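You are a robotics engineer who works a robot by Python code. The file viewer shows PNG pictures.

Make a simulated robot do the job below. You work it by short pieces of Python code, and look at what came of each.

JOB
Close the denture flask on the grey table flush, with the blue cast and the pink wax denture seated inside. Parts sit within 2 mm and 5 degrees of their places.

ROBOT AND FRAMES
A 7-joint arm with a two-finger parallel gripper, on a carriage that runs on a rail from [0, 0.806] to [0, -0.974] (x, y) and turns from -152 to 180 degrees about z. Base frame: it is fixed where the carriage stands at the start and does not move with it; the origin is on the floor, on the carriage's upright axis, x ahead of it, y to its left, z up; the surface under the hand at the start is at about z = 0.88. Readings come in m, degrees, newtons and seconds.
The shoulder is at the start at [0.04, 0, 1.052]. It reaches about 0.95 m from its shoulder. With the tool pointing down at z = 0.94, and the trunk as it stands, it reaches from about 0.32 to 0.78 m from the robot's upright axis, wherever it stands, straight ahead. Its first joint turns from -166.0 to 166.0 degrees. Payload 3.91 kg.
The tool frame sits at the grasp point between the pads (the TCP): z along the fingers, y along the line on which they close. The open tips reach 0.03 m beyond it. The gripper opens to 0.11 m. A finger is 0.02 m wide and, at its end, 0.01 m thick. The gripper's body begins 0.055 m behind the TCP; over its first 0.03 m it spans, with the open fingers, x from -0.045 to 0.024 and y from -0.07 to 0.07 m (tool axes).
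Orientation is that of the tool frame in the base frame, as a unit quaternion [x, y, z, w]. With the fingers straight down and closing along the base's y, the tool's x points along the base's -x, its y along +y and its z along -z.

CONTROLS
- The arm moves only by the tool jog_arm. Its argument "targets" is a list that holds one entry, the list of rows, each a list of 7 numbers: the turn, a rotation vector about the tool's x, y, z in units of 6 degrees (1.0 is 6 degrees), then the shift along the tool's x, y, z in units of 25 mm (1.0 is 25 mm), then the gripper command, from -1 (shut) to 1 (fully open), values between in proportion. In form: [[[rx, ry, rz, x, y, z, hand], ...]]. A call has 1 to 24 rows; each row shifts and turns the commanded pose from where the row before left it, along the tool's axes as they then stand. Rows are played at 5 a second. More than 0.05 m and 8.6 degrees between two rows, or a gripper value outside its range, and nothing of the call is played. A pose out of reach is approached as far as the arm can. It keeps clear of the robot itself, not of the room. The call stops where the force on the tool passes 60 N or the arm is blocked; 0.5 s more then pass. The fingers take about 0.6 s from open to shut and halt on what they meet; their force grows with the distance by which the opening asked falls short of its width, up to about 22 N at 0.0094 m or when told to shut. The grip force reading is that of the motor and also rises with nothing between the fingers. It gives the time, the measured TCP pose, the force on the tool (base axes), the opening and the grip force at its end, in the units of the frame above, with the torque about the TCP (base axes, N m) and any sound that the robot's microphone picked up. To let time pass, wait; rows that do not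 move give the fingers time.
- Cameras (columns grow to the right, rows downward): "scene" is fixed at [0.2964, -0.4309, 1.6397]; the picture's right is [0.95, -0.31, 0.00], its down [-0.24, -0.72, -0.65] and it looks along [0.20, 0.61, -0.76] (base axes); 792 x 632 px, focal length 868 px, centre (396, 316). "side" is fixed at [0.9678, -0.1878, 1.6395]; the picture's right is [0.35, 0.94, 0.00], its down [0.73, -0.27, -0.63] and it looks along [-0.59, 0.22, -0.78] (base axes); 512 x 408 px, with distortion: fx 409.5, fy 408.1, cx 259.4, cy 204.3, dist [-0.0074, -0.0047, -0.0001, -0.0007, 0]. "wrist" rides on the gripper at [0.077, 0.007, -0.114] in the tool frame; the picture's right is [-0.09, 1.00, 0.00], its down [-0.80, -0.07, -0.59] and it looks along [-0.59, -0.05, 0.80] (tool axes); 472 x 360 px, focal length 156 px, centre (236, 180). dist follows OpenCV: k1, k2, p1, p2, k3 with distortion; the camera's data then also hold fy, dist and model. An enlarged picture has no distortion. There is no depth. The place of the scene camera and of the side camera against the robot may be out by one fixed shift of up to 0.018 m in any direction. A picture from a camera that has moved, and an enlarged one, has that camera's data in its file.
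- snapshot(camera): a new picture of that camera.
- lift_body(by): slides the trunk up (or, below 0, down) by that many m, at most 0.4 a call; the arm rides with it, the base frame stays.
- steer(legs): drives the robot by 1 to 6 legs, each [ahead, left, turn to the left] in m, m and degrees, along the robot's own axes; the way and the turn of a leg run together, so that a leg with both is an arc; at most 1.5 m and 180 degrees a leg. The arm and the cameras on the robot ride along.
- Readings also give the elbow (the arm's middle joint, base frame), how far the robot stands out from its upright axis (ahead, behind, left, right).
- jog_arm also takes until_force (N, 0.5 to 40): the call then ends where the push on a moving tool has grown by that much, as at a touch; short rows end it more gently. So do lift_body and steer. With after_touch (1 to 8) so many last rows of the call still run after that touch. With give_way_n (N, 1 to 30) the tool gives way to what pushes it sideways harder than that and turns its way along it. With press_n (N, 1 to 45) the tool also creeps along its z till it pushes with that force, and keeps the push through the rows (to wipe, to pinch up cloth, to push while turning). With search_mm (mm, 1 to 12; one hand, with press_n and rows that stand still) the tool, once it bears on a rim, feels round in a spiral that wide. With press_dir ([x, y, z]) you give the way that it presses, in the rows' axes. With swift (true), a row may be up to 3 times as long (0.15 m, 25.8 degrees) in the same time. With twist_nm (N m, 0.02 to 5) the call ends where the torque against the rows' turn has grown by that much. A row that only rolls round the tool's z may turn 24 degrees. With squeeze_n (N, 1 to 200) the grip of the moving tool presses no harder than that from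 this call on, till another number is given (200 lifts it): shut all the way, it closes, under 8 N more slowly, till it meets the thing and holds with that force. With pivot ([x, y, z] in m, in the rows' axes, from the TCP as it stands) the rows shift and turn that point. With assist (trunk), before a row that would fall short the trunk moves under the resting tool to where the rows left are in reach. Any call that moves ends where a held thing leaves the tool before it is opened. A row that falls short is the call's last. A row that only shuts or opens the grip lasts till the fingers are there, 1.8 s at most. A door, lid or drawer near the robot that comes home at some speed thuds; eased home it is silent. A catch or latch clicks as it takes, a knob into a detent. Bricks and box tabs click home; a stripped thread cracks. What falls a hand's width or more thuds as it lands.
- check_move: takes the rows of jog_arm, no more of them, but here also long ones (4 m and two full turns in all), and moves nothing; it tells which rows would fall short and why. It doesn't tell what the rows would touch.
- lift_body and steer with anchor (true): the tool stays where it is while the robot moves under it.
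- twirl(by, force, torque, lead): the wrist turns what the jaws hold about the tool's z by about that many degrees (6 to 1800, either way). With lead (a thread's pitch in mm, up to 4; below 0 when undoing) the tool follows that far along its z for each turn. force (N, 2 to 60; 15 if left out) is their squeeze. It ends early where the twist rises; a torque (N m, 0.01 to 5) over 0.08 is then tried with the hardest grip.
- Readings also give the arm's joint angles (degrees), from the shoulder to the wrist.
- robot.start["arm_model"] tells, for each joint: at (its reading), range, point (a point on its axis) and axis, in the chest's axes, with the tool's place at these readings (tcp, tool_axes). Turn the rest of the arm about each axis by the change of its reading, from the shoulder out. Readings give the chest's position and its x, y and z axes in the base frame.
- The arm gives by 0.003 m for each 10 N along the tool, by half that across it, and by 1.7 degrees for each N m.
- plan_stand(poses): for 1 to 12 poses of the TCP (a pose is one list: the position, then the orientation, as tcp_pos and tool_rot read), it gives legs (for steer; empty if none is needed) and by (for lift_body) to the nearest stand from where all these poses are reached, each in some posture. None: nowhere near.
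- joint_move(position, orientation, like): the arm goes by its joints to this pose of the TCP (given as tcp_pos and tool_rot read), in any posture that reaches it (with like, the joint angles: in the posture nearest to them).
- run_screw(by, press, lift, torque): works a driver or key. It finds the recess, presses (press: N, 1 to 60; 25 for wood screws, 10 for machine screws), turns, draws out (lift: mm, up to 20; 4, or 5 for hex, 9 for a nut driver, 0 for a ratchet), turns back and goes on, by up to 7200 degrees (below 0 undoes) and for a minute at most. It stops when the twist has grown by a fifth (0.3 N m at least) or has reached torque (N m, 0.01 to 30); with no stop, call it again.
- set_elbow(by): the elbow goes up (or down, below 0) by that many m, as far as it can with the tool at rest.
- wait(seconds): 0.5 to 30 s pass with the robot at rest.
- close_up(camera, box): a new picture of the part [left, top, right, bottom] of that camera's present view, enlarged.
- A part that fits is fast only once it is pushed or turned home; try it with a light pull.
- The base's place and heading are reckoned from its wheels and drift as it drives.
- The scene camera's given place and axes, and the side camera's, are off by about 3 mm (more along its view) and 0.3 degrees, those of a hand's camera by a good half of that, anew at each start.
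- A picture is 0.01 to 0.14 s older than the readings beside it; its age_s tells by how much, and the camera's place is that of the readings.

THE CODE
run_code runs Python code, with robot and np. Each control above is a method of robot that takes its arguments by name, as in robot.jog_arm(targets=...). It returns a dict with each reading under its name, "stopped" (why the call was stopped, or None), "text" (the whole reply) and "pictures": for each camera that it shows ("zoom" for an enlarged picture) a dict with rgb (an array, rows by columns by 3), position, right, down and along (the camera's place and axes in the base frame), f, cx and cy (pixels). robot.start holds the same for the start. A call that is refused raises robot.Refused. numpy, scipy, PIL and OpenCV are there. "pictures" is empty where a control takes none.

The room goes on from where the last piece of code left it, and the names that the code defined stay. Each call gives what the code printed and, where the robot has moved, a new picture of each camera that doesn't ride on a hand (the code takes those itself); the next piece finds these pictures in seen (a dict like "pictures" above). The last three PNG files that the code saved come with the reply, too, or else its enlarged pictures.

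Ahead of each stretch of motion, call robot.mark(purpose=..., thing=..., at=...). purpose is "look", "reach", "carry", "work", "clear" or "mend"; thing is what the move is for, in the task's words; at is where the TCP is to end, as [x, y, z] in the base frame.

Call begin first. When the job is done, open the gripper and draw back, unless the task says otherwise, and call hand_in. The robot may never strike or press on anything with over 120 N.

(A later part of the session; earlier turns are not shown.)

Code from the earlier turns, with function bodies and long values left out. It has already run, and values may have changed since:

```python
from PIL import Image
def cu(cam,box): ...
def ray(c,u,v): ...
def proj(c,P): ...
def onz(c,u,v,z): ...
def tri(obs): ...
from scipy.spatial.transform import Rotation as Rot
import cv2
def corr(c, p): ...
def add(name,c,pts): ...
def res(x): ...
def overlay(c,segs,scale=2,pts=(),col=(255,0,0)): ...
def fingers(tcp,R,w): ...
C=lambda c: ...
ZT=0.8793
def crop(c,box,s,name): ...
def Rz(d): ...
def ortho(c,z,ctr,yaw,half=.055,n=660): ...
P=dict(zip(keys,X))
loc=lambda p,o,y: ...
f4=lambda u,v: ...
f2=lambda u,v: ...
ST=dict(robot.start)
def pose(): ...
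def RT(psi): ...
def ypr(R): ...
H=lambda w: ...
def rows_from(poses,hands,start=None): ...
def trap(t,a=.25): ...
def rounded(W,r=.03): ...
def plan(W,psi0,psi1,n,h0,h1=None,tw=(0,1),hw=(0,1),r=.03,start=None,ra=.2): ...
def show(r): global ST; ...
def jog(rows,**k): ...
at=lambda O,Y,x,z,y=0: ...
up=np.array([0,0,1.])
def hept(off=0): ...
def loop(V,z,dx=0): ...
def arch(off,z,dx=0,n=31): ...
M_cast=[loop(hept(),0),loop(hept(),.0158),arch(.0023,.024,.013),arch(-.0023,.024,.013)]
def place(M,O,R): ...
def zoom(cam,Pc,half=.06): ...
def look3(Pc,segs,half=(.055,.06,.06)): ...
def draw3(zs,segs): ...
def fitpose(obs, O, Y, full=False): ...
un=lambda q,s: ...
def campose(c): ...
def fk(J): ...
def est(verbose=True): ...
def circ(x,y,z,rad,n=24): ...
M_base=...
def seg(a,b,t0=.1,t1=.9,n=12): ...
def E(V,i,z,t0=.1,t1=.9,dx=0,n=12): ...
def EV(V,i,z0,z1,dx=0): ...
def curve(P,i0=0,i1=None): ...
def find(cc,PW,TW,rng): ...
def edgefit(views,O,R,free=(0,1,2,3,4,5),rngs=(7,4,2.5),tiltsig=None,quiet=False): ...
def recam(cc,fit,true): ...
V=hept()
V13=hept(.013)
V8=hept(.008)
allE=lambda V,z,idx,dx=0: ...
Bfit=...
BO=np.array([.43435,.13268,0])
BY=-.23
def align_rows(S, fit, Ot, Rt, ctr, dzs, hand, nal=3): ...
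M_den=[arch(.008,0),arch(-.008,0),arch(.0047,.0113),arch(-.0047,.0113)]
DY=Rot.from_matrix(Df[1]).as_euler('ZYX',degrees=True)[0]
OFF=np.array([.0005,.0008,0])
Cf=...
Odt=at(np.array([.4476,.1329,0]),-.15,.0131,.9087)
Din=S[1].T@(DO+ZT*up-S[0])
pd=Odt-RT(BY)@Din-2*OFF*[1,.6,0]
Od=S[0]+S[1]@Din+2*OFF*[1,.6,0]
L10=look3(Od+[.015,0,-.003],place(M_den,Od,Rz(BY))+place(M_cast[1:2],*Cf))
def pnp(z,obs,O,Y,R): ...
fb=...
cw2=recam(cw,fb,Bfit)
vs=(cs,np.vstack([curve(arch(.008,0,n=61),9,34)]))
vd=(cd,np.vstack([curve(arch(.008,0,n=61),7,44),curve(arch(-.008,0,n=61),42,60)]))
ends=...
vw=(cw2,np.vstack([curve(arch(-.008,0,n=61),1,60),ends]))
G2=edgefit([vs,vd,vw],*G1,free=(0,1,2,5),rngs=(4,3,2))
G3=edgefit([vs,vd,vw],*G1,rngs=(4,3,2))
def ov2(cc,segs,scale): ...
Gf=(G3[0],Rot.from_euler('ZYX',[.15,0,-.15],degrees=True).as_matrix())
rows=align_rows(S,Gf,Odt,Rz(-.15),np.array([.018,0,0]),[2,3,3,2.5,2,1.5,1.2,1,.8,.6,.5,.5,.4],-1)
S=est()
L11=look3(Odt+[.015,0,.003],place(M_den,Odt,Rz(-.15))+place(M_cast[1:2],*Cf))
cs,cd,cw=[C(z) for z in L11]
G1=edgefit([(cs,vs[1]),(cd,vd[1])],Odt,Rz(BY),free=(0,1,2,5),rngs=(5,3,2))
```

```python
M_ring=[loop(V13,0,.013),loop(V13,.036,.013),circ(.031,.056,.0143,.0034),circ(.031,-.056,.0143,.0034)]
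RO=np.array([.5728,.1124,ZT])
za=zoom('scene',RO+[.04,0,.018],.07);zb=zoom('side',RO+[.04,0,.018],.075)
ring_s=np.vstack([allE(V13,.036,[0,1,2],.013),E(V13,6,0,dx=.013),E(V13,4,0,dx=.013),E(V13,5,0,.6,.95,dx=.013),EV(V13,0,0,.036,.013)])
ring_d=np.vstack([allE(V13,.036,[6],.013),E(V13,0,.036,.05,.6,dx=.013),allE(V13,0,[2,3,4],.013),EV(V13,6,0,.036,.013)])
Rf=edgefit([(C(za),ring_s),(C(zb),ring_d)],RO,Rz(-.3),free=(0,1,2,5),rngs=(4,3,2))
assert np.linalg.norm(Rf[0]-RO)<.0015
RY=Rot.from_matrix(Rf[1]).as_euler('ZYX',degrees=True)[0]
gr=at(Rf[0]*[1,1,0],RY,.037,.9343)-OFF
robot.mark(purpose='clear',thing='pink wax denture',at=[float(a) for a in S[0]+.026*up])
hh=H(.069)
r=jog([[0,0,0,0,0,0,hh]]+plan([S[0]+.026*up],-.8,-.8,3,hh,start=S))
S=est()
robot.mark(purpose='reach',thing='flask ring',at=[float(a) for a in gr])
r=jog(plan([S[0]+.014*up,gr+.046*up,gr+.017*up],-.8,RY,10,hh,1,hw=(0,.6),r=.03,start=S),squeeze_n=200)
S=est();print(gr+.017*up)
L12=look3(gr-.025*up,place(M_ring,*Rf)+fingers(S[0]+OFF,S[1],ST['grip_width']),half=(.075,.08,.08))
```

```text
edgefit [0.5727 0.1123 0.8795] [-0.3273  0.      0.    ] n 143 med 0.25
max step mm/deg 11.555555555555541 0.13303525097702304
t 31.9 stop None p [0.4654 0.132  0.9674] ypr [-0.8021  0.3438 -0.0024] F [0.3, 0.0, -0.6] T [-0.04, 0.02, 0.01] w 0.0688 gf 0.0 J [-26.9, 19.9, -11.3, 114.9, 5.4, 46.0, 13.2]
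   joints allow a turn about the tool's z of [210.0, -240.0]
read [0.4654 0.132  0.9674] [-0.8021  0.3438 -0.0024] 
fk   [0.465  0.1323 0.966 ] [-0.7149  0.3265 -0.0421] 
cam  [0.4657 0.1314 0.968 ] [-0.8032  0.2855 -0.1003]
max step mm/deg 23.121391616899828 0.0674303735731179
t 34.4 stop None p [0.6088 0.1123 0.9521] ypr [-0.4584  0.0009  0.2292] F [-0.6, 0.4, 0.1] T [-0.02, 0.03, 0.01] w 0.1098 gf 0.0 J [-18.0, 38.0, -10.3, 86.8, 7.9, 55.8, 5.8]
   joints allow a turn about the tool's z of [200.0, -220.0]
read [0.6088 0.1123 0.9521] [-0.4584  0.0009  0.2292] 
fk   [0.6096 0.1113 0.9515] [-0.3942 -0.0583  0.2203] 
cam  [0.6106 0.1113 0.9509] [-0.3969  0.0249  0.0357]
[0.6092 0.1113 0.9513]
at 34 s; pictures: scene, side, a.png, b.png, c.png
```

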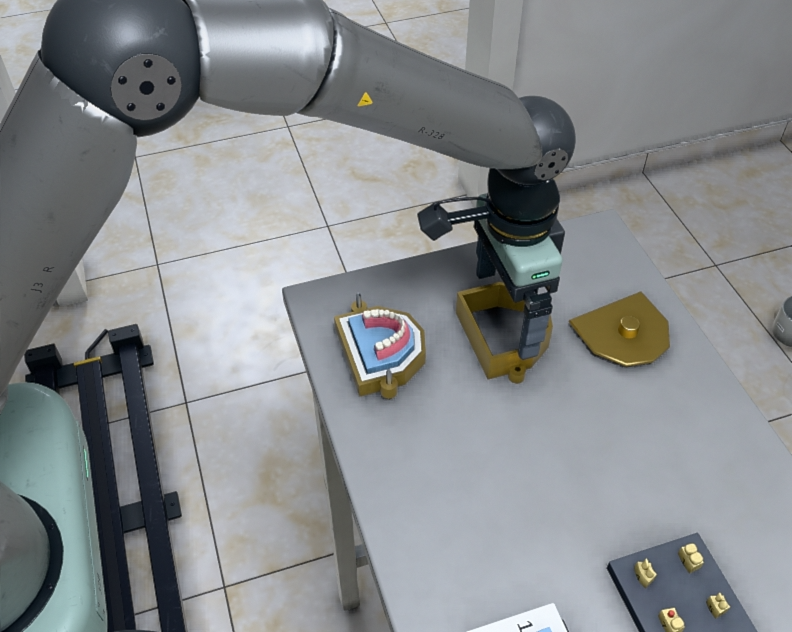

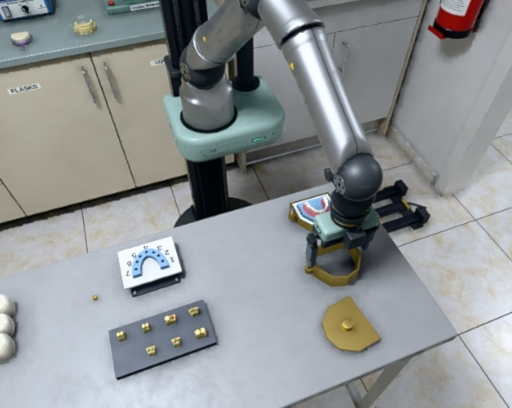

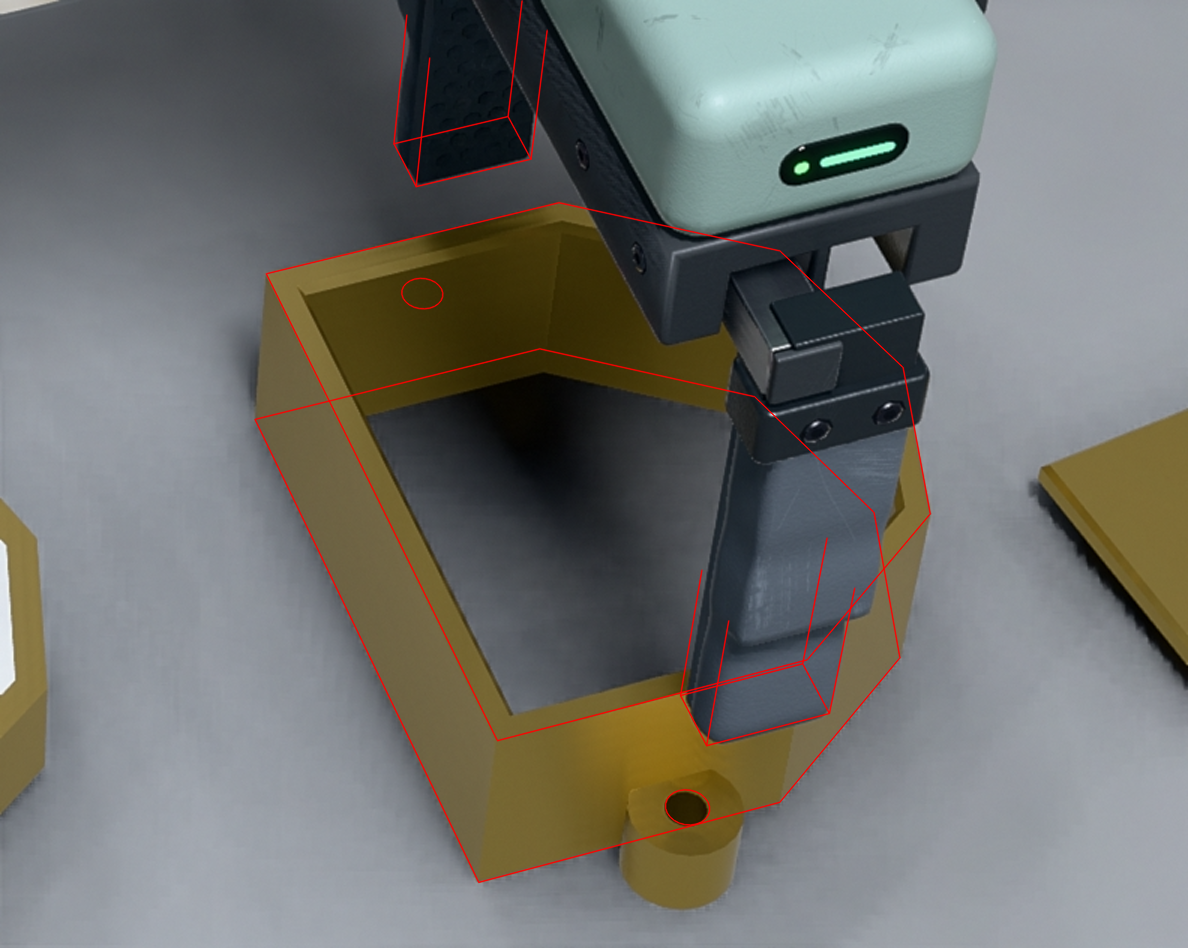

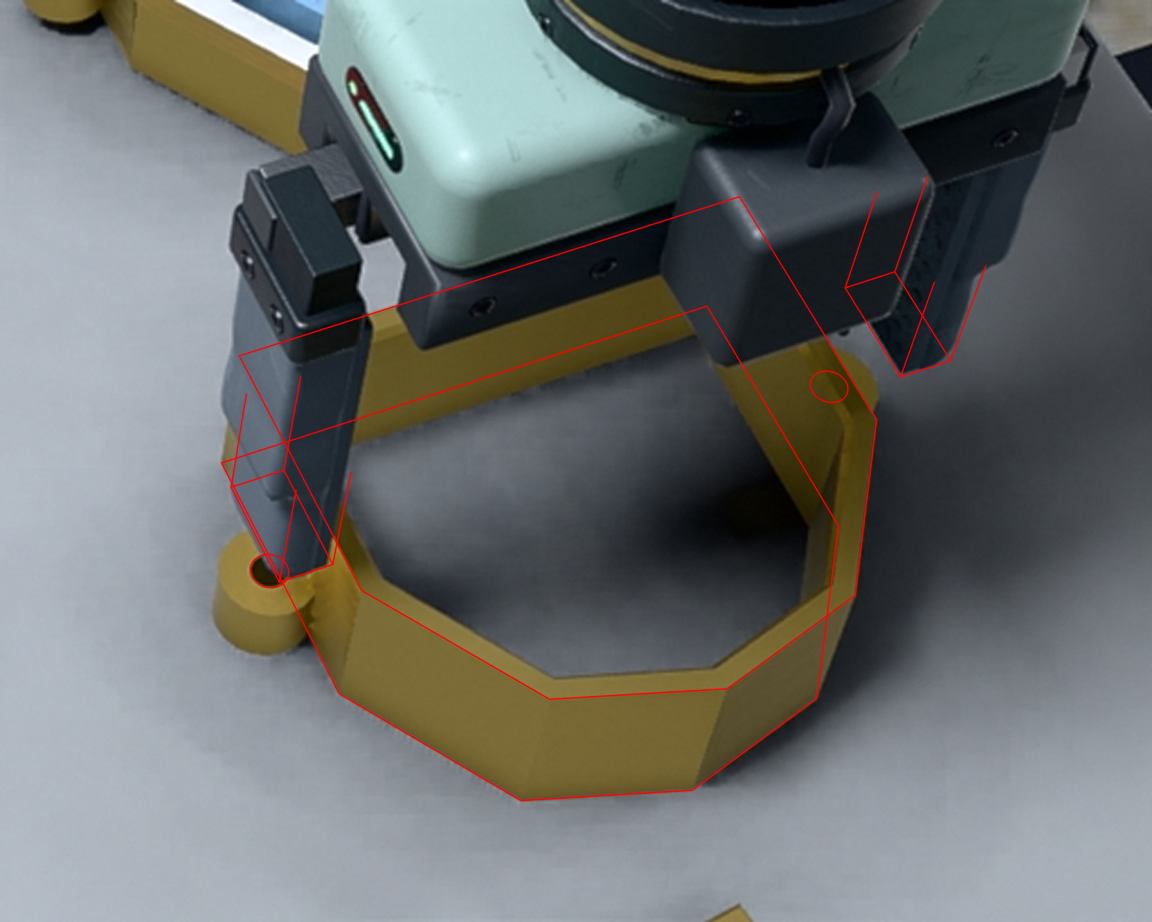

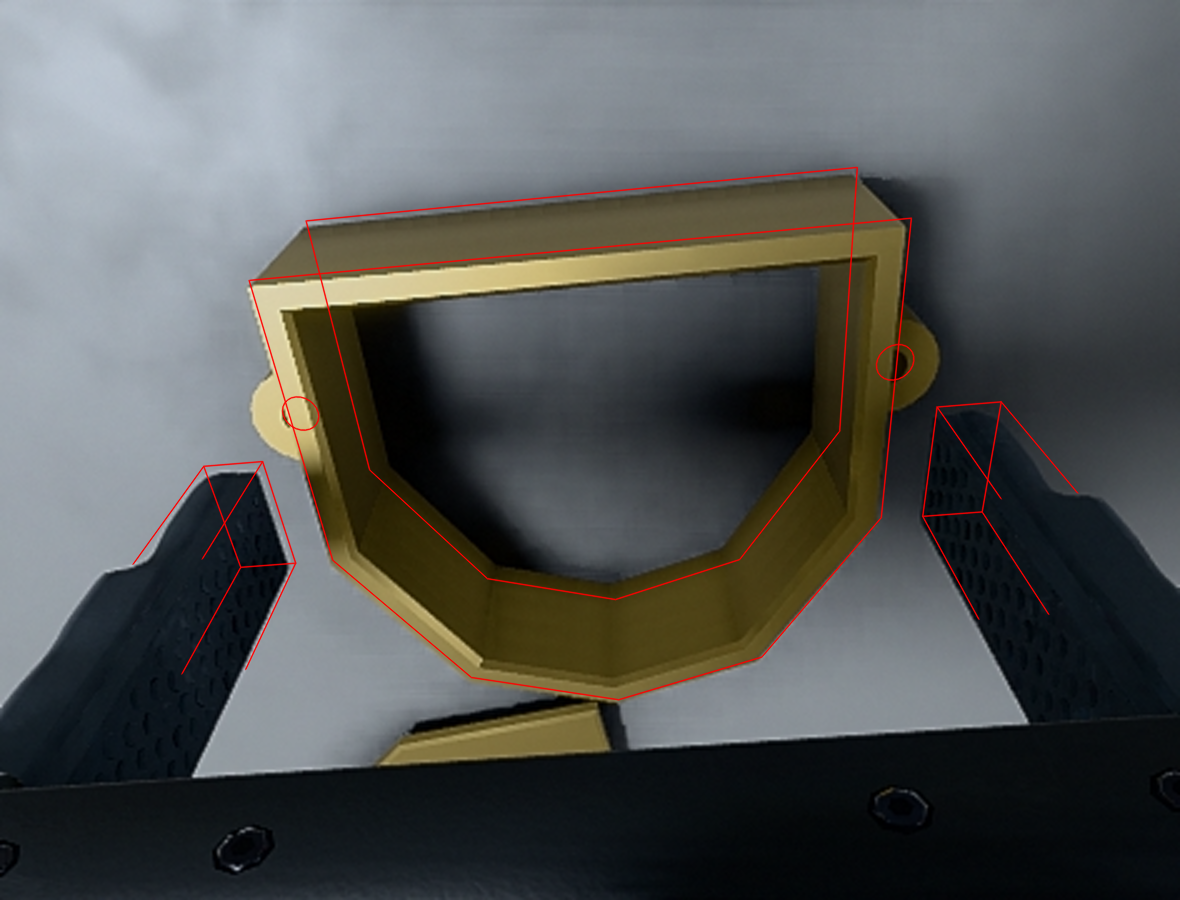

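```python
robot.mark(purpose='reach',thing='flask ring',at=[float(a) for a in gr])
r=jog(plan([gr],RY,RY,4,1,start=S)+[[0,0,0,0,0,0,-1]])
S=est();print(gr)
za=zoom('scene',Odt+[.015,0,0],.06)
Dn=edgefit([(C(za),np.vstack([curve(arch(.008,0,n=61),1,34),curve(arch(-.008,0,n=61),36,60)]))],Odt+.0006*up,Rz(BY),free=(0,1,5),rngs=(5,3,2))
Cn=edgefit([(C(za),allE(V,.0158,[3,4,5,6]))],*Cf,free=(0,1,5),rngs=(3,2))
Bn=edgefit([(C(za),allE(V8,.022,[2,3,4,5,6],.013))],*Bfit,free=(0,1,5),rngs=(3,2))
Image.fromarray(za['rgb']).resize((1188,948),Image.BICUBIC).save('a.png')
zb=zoom('scene',gr-.025*up,.075)
Image.fromarray(overlay(zb,place(M_ring,*Rf)+fingers(S[0]+OFF,S[1],ST['grip_width']),1.5)).save('b.png')
```

```text
max step mm/deg 5.738463989272153 0.06140244740554204
t 36.3 stop None p [0.6089 0.1108 0.9337] ypr [-0.4584  0.0009  0.2292] F [0.1, -0.5, 0.2] T [-0.04, 0.03, -0.03] w 0.0996 gf 22.0 J [-17.8, 39.4, -10.0, 87.6, 8.1, 53.7, 5.6]
   joints allow a turn about the tool's z of [200.0, -220.0]
read [0.6089 0.1108 0.9337] [-0.4584  0.0009  0.2292] 
fk   [0.6092 0.111  0.9329] [-0.3709  0.0385  0.1877] 
cam  [0.6094 0.1106 0.9336] [-0.3338 -0.0104  0.0643]
[0.6092 0.1113 0.9343]
edgefit [0.4608 0.1331 0.9093] [-0.294  0.     0.   ] n 56 med 0.21
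edgefit [0.4473 0.133  0.8929] [-0.2835  0.2503  0.1215] n 47 med 0.25
edgefit [0.4343 0.1325 0.8796] [-0.0506  0.      0.    ] n 56 med 0.21
at 36 s; pictures: scene, side, a.png, b.png
```

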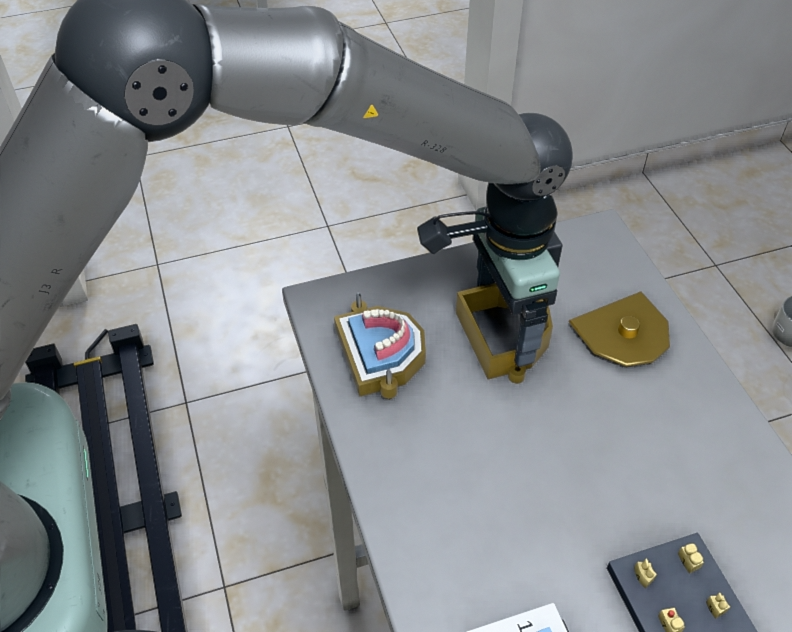

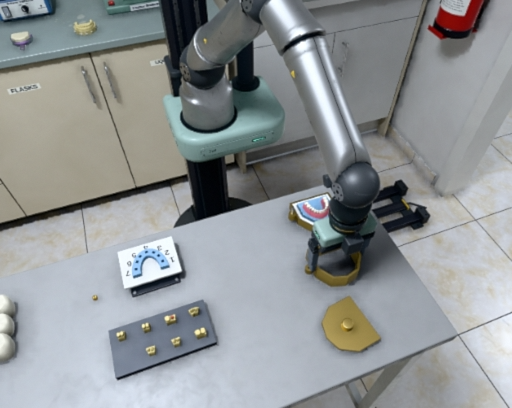

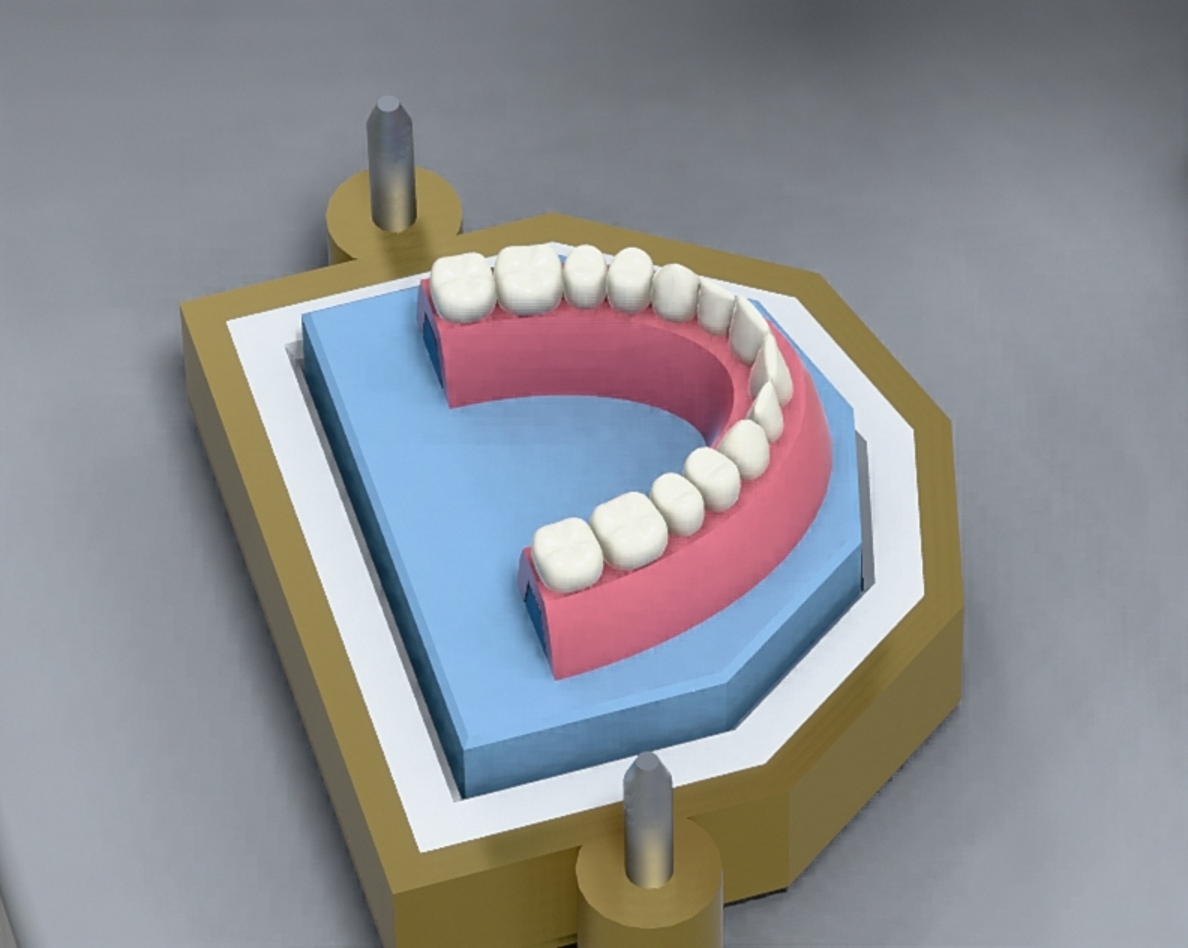

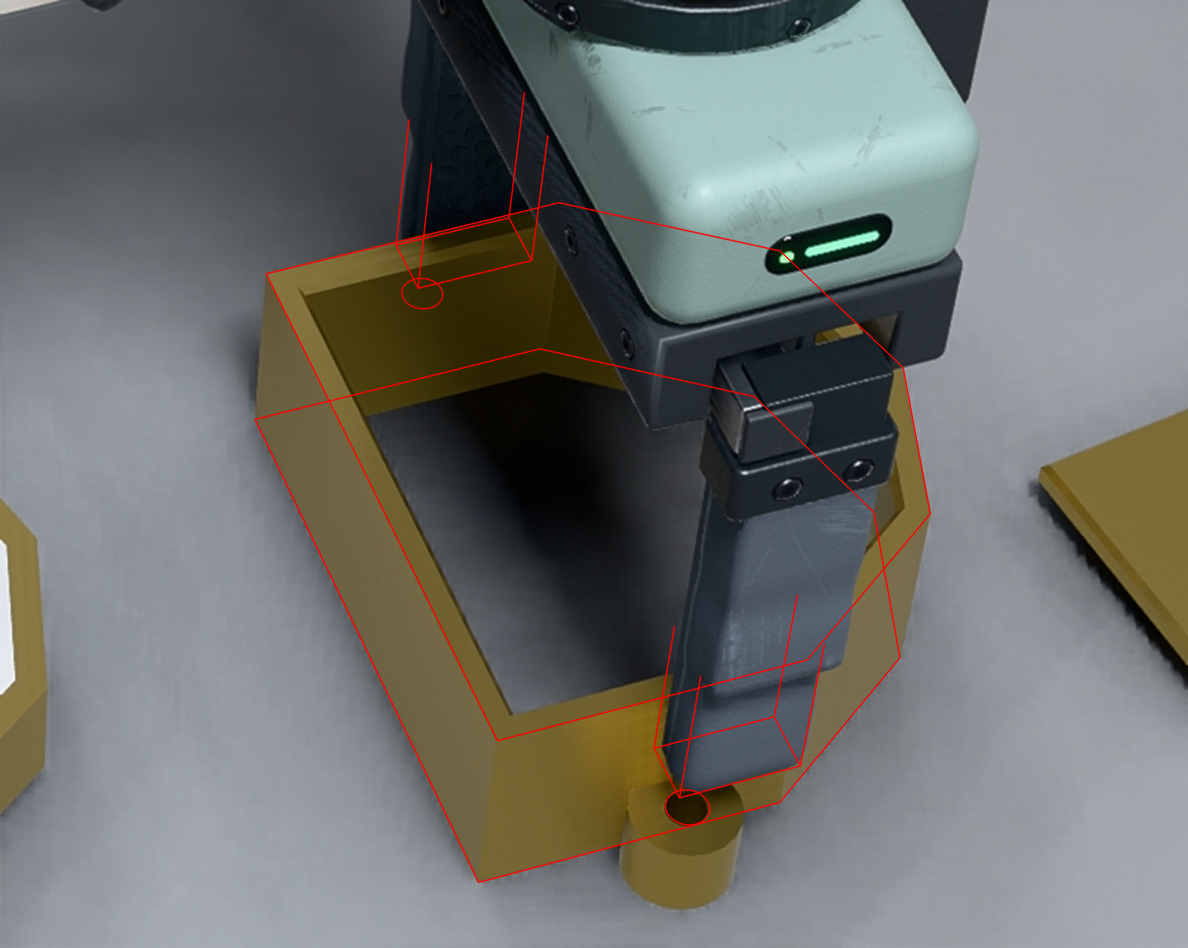

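```python
Rin=S[1].T@(Rf[0]-S[0]);print(Rin)
Ort=BO+.9014*up
pr=Ort-RT(BY)@Rin
robot.mark(purpose='carry',thing='flask ring',at=[float(a) for a in pr])
r=jog(plan([S[0]+.07*up,pr+.05*up,pr+.028*up],RY,BY,17,-1,r=.04,start=S))
S=est();print(pr+.028*up)
Or=S[0]+S[1]@Rin
L13=look3(Or+[.04,0,.002],place(M_ring,Or,Rz(BY))+place(M_base[1:2]+M_base[3:],*Bfit),half=(.08,.08,.085))
```

```text
[0.0364 0.001  0.0537]
max step mm/deg 16.33296237984652 0.016736033784469556
t 40.0 stop None p [0.4701 0.1322 0.9842] ypr [ 0.      0.     -0.1146] F [-0.1, -0.2, -5.4] T [-0.01, -0.01, 0.01] w 0.0996 gf 21.8 J [-25.4, 18.7, -9.7, 113.3, 3.9, 48.3, 13.6]
   joints allow a turn about the tool's z of [210.0, -240.0]
read [0.4701 0.1322 0.9842] [ 0.      0.     -0.1146] 
fk   [0.4702 0.1317 0.9826] [ 0.0118 -0.0585 -0.1788] 
cam  [0.4712 0.1318 0.9842] [-0.0648 -0.1204 -0.3326]
[0.4708 0.1315 0.9831]
at 40 s; pictures: scene, side, a.png, b.png, c.png
```

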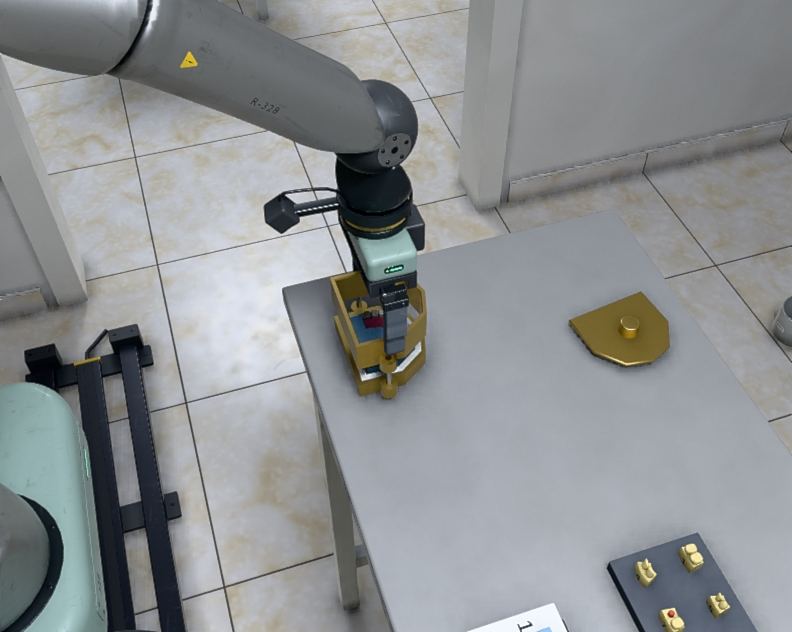

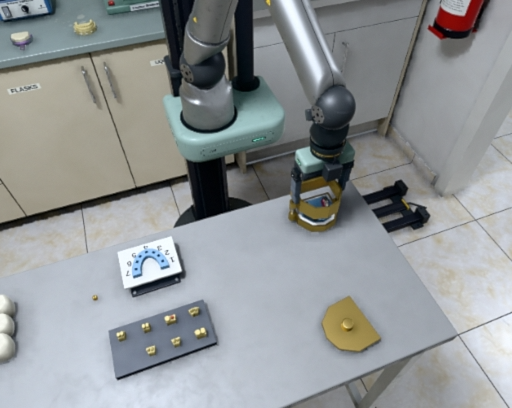

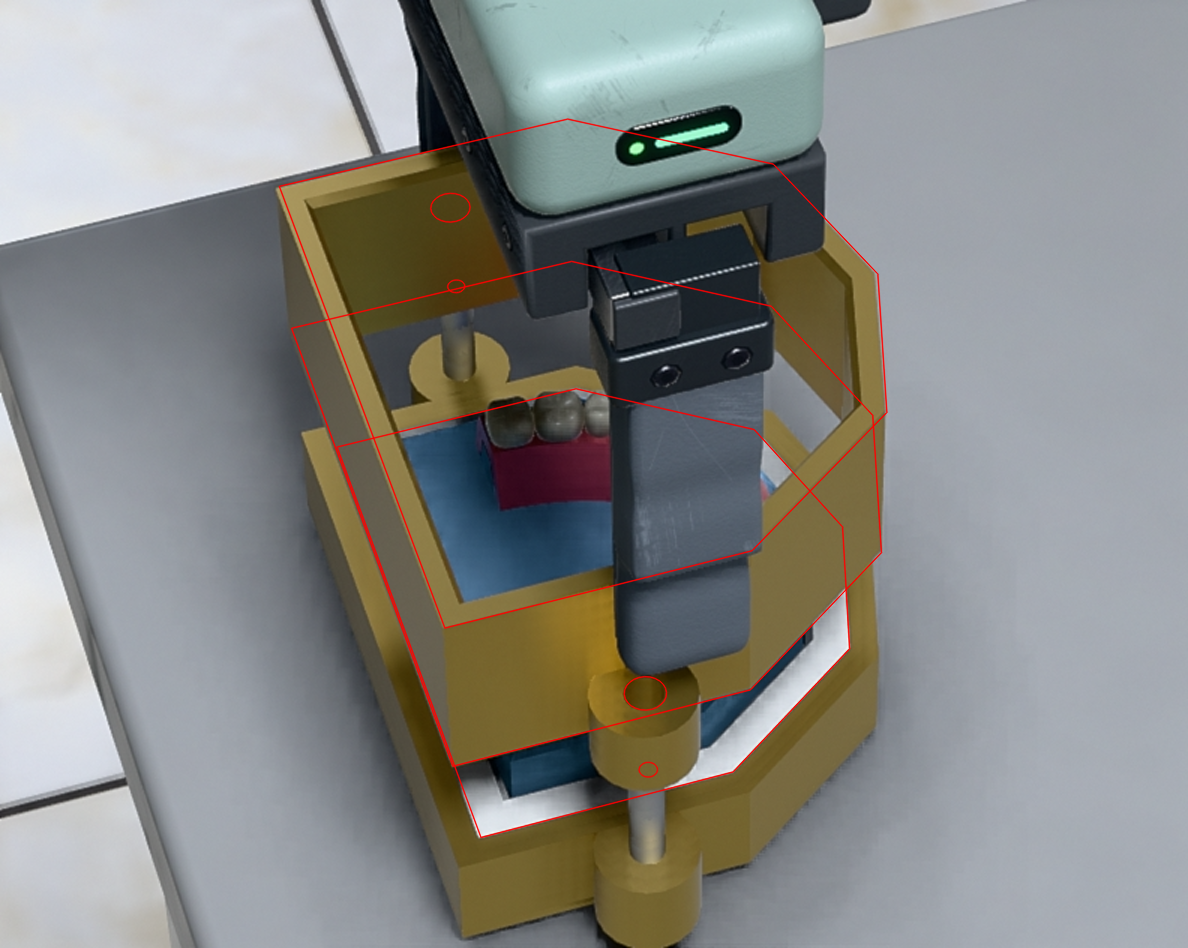

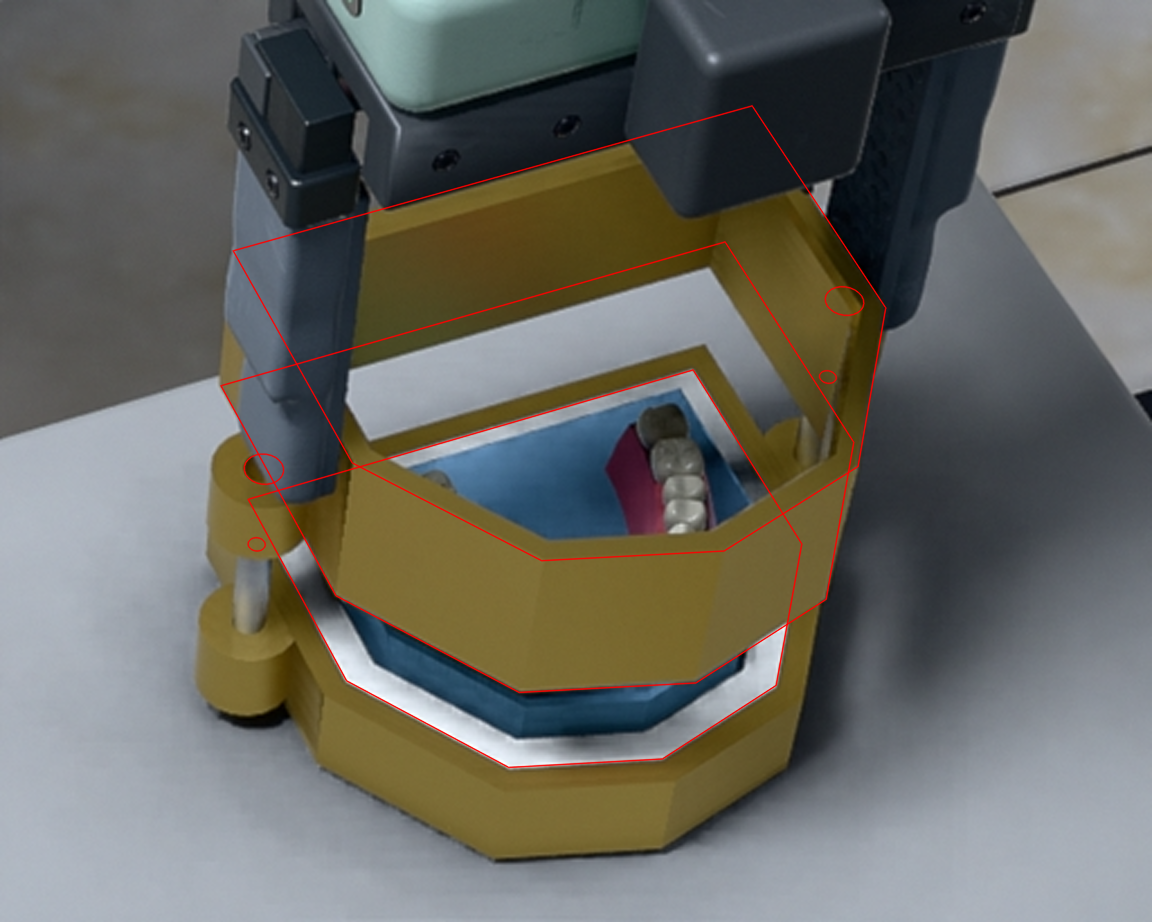

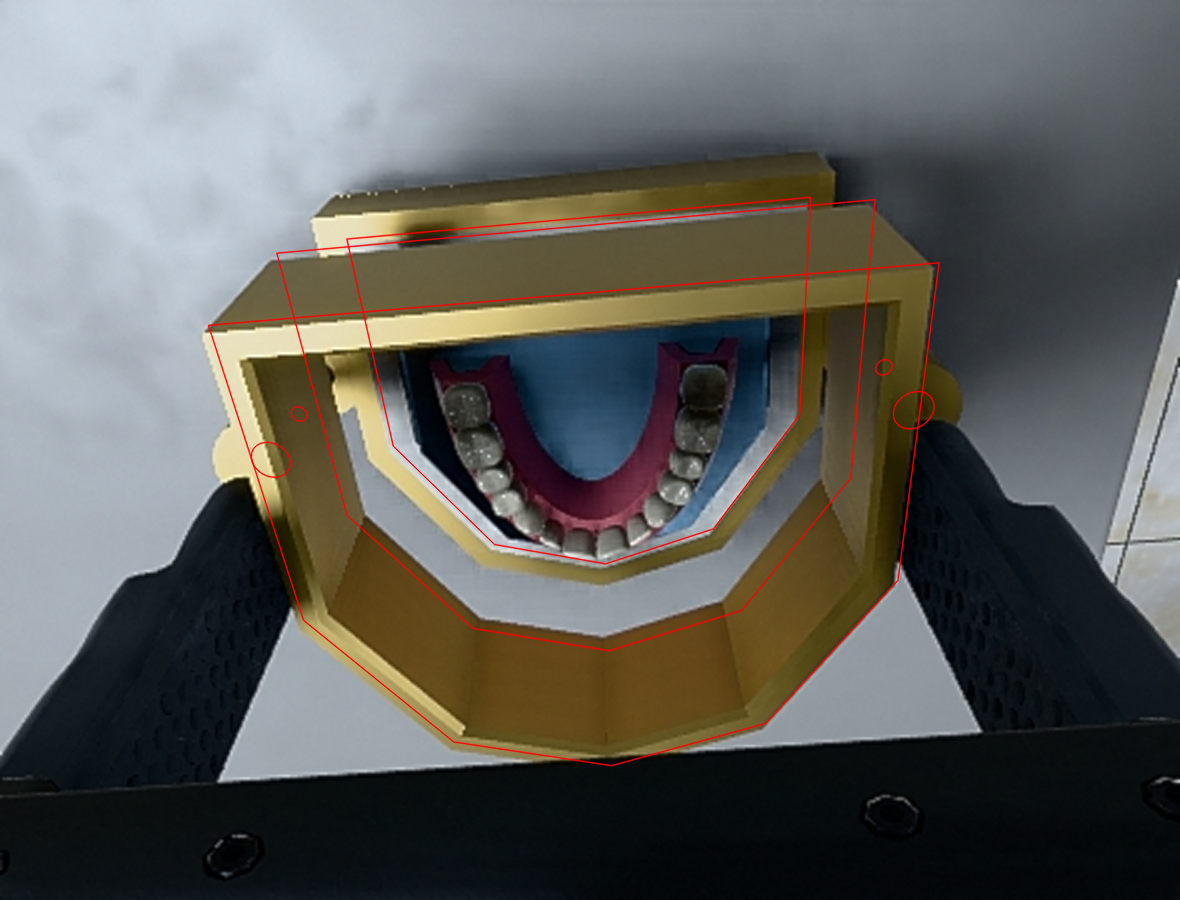

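```python
cs,cd,cw=[C(z) for z in L13]
rs=np.vstack([E(V13,0,.036,.05,.55,dx=.013),E(V13,1,.036,.5,.95,dx=.013)[:0],E(V13,2,.036,.6,.95,dx=.013),E(V13,3,.036,dx=.013),E(V13,6,0,dx=.013),E(V13,6,.036,dx=.013),E(V13,4,0,.1,.7,dx=.013),E(V13,5,0,.58,.95,dx=.013),EV(V13,0,0,.036,.013),EV(V13,4,0,.036,.013),EV(V13,6,0,.036,.013),E(V8,0,0,.2,.65,dx=.013)])
rd=np.vstack([allE(V13,0,[3,4],.013),E(V13,2,0,.4,.95,dx=.013),E(V8,6,0,.25,.95,dx=.013),E(V8,0,0,.05,.8,dx=.013),E(V13,1,.036,.25,.95,dx=.013),EV(V13,6,0,.018,.013),EV(V13,2,0,.036,.013)])
H1=edgefit([(cs,rs),(cd,rd)],Or,Rz(BY),rngs=(4,3,2))
H2=edgefit([(cs,rs),(cd,rd)],Or,Rz(BY),free=(0,1,2,5),rngs=(4,3,2))
B3=edgefit([(cs,np.vstack([E(V8,4,.022,dx=.013),E(V8,5,.022,.45,.95,dx=.013),E(V8,3,.022,.6,.95,dx=.013),E(V13,6,0,dx=.013)])),(cd,np.vstack([allE(V8,.022,[2,3,4],.013),E(V8,6,.022,.4,.95,dx=.013),E(V13,6,.022,.4,.95,dx=.013)]))],*Bfit,free=(0,1,2,5),rngs=(3,2))
print(Ort,BY)
```

```text
edgefit [0.4337 0.1324 0.9296] [-0.0086  0.0295 -0.1571] n 195 med 0.22
edgefit [0.4337 0.1325 0.9296] [-0.0173  0.      0.    ] n 194 med 0.25
edgefit [0.4344 0.1326 0.8796] [-0.1542  0.      0.    ] n 108 med 0.25
[0.4344 0.1327 0.9014] -0.23
at 40 s; pictures: none, as the robot has not moved
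```

```python
rows=align_rows(S,H2,Ort,Rz(-.2),np.array([.031,0,0]),[2,2,2,2,2,2.5,3,3,3,2.5,2,1.5,1,.8,.7,.7,.6,.6],-1,nal=2)
r=jog(rows,until_force=10)
S=est()
L14=look3(Ort+[.04,0,.008],place(M_ring,Ort,Rz(BY)),half=(.08,.08,.085))
cs,cd,cw=[C(z) for z in L14]
rs2=np.vstack([E(V13,0,.036,.05,.55,dx=.013),E(V13,2,.036,.6,.95,dx=.013),E(V13,3,.036,dx=.013),E(V13,6,.036,dx=.013),EV(V13,0,0,.036,.013),EV(V13,4,0,.036,.013),EV(V13,6,0,.036,.013)])
V9=hept(.0095)
rd2=np.vstack([E(V13,1,.036,.25,.95,dx=.013),EV(V13,2,0,.036,.013),E(V9,3,.036,dx=.013),E(V9,4,.036,dx=.013)])
H3=edgefit([(cs,rs2),(cd,rd2)],Ort,Rz(BY),free=(0,1,2,5),rngs=(4,3,2))
```

```text
corr mm [  0.6499   0.0698 -28.1587] deg [ 0.      0.     -0.1827]
t 44.2 stop stopped in row 18: the force on the tool changed by as much as was asked; the commanded pose now lies on the row's line, as far along as the tool got p [0.4714 0.131  0.9555] ypr [-0.0002 -0.1146  0.2292] F [-1.5, -0.3, -2.5] T [0.02, -0.07, 0.03] w 0.0996 gf 22.4 J [-24.6, 21.4, -9.1, 114.7, 5.0, 44.3, 12.5]
   joints allow a turn about the tool's z of [210.0, -240.0]
   stopped in row 18 the force on the tool changed by as much as was asked; the commanded pose now lies on the row's line, as far along as the tool got
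read [0.4714 0.131  0.9555] [-0.0002 -0.1146  0.2292] 
fk   [0.4704 0.1313 0.9543] [0.0372 0.1019 0.1573] 
cam  [0.4718 0.1301 0.9561] [-0.0716 -0.1028  0.1221]
edgefit [0.4341 0.1321 0.9015] [0.0159 0.     0.    ] n 107 med 0.25
at 44 s; pictures: scene, side, a.png, b.png, c.png
```

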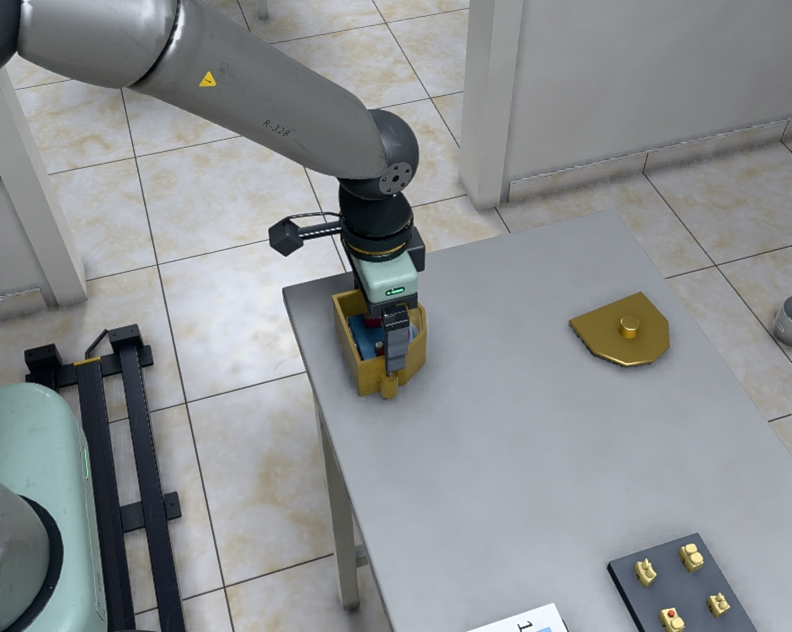

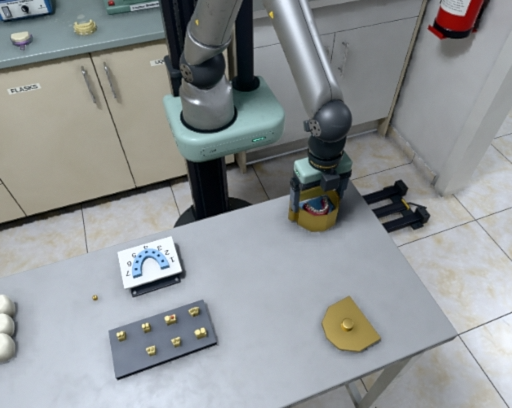

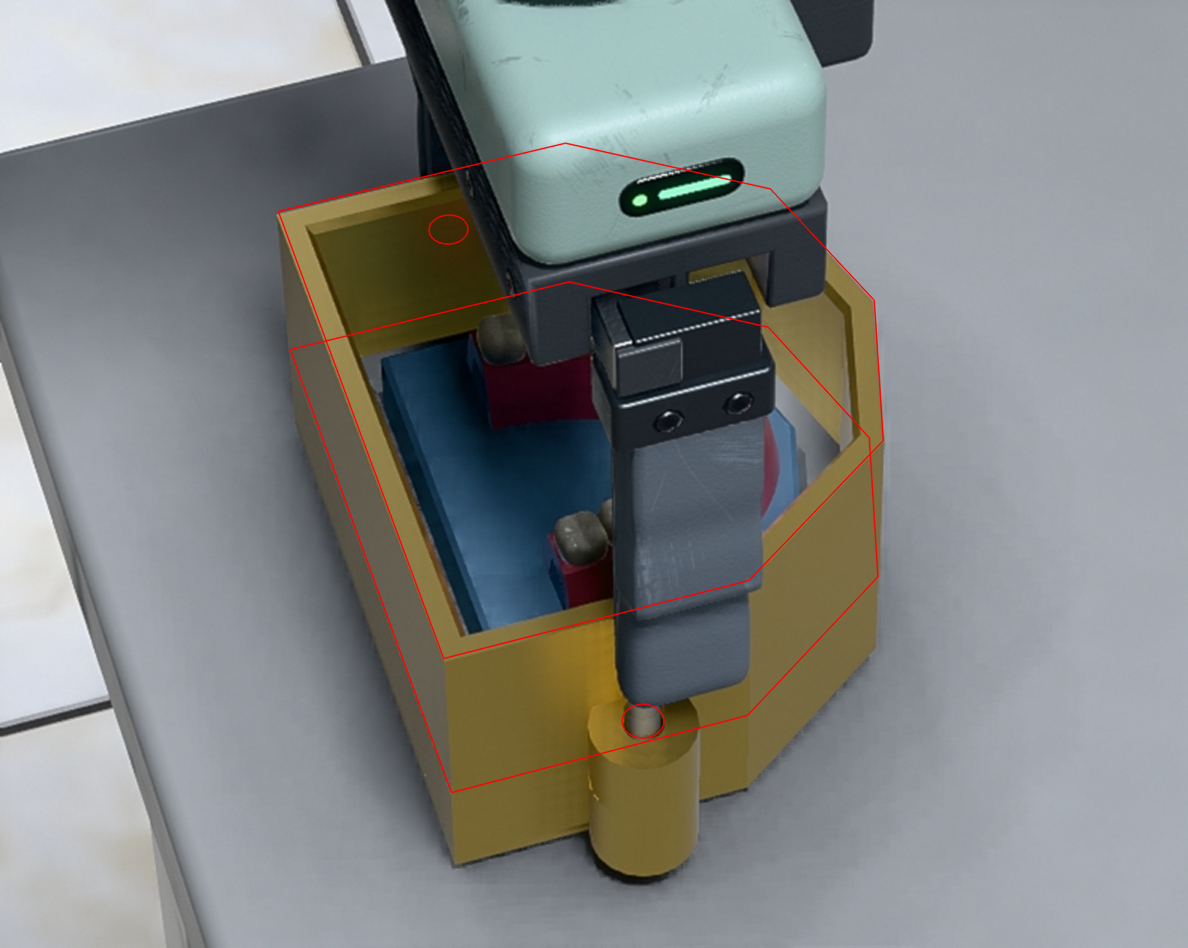

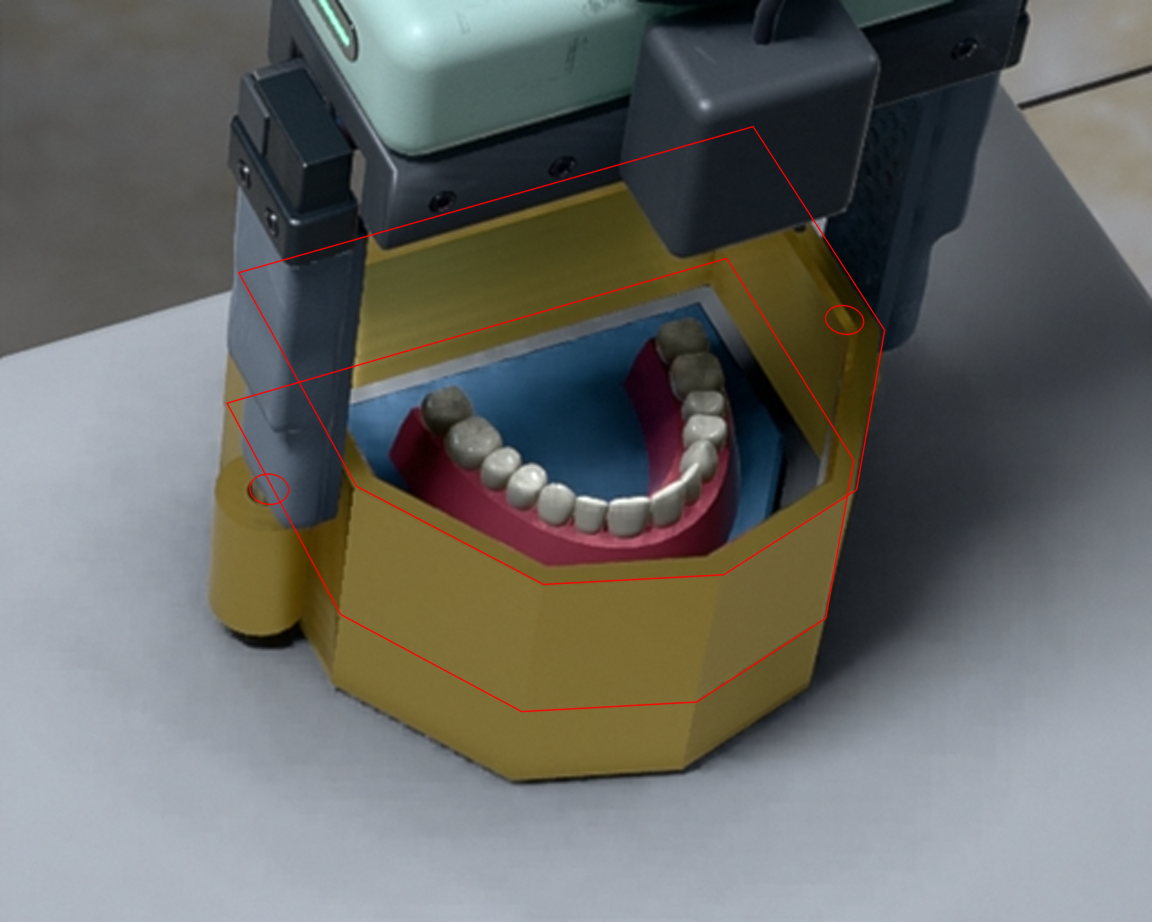

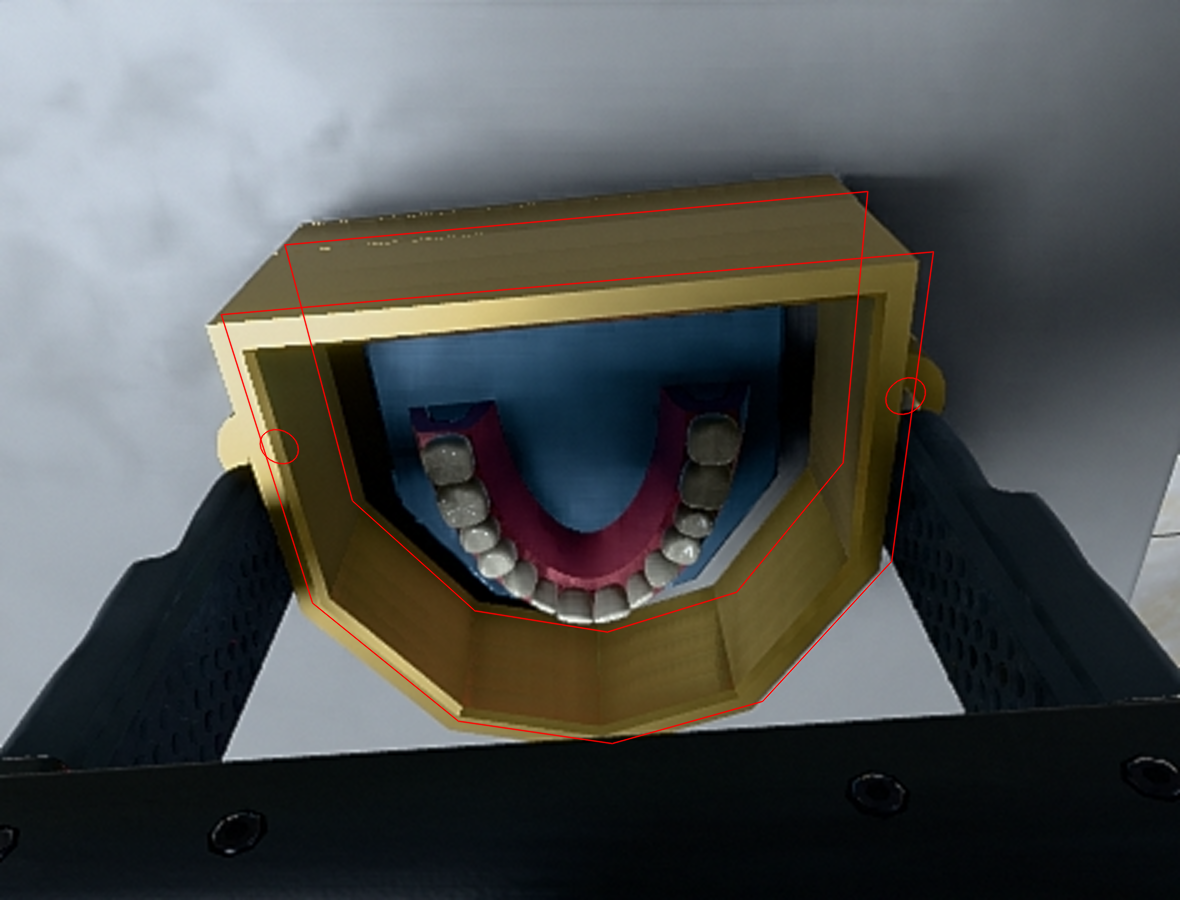

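```python
V12=hept(.012)
LY=-82.2;LO=np.array([.7429,.0703,ZT])-Rz(LY)@[.0425,0,0]
M_lid=[loop(V13,.005,.013),loop(V12,.009,.013),circ(.0425,0,.009,.01)]
za=zoom('scene',np.array([.7429,.0703,.888]),.065);zb=zoom('side',np.array([.7429,.0703,.888]),.07)
ls=np.vstack([E(V13,6,.0082,dx=.013),E(V13,0,.0082,dx=.013),allE(V13,.005,[3,4,5],.013)])
ld=np.vstack([allE(V13,.0082,[4,5,6],.013),allE(V13,.005,[0,1],.013)])
Lf=edgefit([(C(za),ls),(C(zb),ld)],LO,Rz(LY),free=(0,1,2,5),rngs=(5,3,2))
assert np.linalg.norm(Lf[0]-LO)<.002
LY=Rot.from_matrix(Lf[1]).as_euler('ZYX',degrees=True)[0]
print('knob in lid',Lf[1].T@(P['knob',0]-Lf[0]))
gl=np.array([.7429,.0703,.9203])-OFF
robot.mark(purpose='clear',thing='flask ring',at=[float(a) for a in S[0]+.02*up])
r=jog([[0,0,0,0,0,0,1]]+plan([S[0]+.02*up],0,0,3,1,start=S))
S=est()
robot.mark(purpose='reach',thing='flask lid',at=[float(a) for a in gl])
rows=plan([S[0]+.02*up,gl+.055*up,gl+.018*up],0,LY+90,15,1,H(.04),hw=(.25,.8),r=.04,start=S)
ck=robot.check_move(targets=[rows])['text'];print(ck)
if 'every row' in ck:
    r=jog(rows)
    S=est();print(gl+.018*up)
    L15=look3(gl-.022*up,place(M_lid,*Lf)+fingers(S[0]+OFF,S[1],ST['grip_width']),half=(.065,.07,.07))
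```

```text
edgefit [0.7372 0.1123 0.8804] [-82.0897   0.       0.    ] n 120 med 0.24
knob in lid [ 0.0424 -0.0001  0.022 ]
max step mm/deg 8.888888888888946 0.06935746439074153
t 45.5 stop None p [0.4711 0.1316 0.9763] ypr [-0.344   0.1139 -0.2295] F [-0.4, -0.2, -0.7] T [-0.01, -0.02, 0.01] w 0.1099 gf 0.1 J [-25.2, 19.5, -9.6, 113.5, 4.0, 47.5, 13.9]
   joints allow a turn about the tool's z of [210.0, -240.0]
read [0.4711 0.1316 0.9763] [-0.344   0.1139 -0.2295] 
fk   [0.4708 0.131  0.9754] [-0.4688  0.1082 -0.2884] 
cam  [0.4711 0.1305 0.9759] [-0.4416  0.1266 -0.3566]
max step mm/deg 28.117052376744052 0.6955530831804932
every row is in reach
t 48.9 stop None p [0.7428 0.0697 0.9387] ypr [ 8.3754 -0.1143 -0.0084] F [0.6, -0.3, -0.2] T [0.01, -0.02, -0.01] w 0.0402 gf 0.1 J [-8.2, 60.5, -6.6, 45.3, 6.0, 74.2, -5.0]
   joints allow a turn about the tool's z of [190.0, -180.0]
read [0.7428 0.0697 0.9387] [ 8.3754 -0.1143 -0.0084] 
fk   [0.743  0.0701 0.94  ] [ 8.3265 -0.2405  0.0186] 
cam  [0.7439 0.0698 0.9403] [ 8.2223 -0.1851 -0.0122]
[0.7424 0.0695 0.9383]
at 49 s; pictures: scene, side, a.png, b.png, c.png
```

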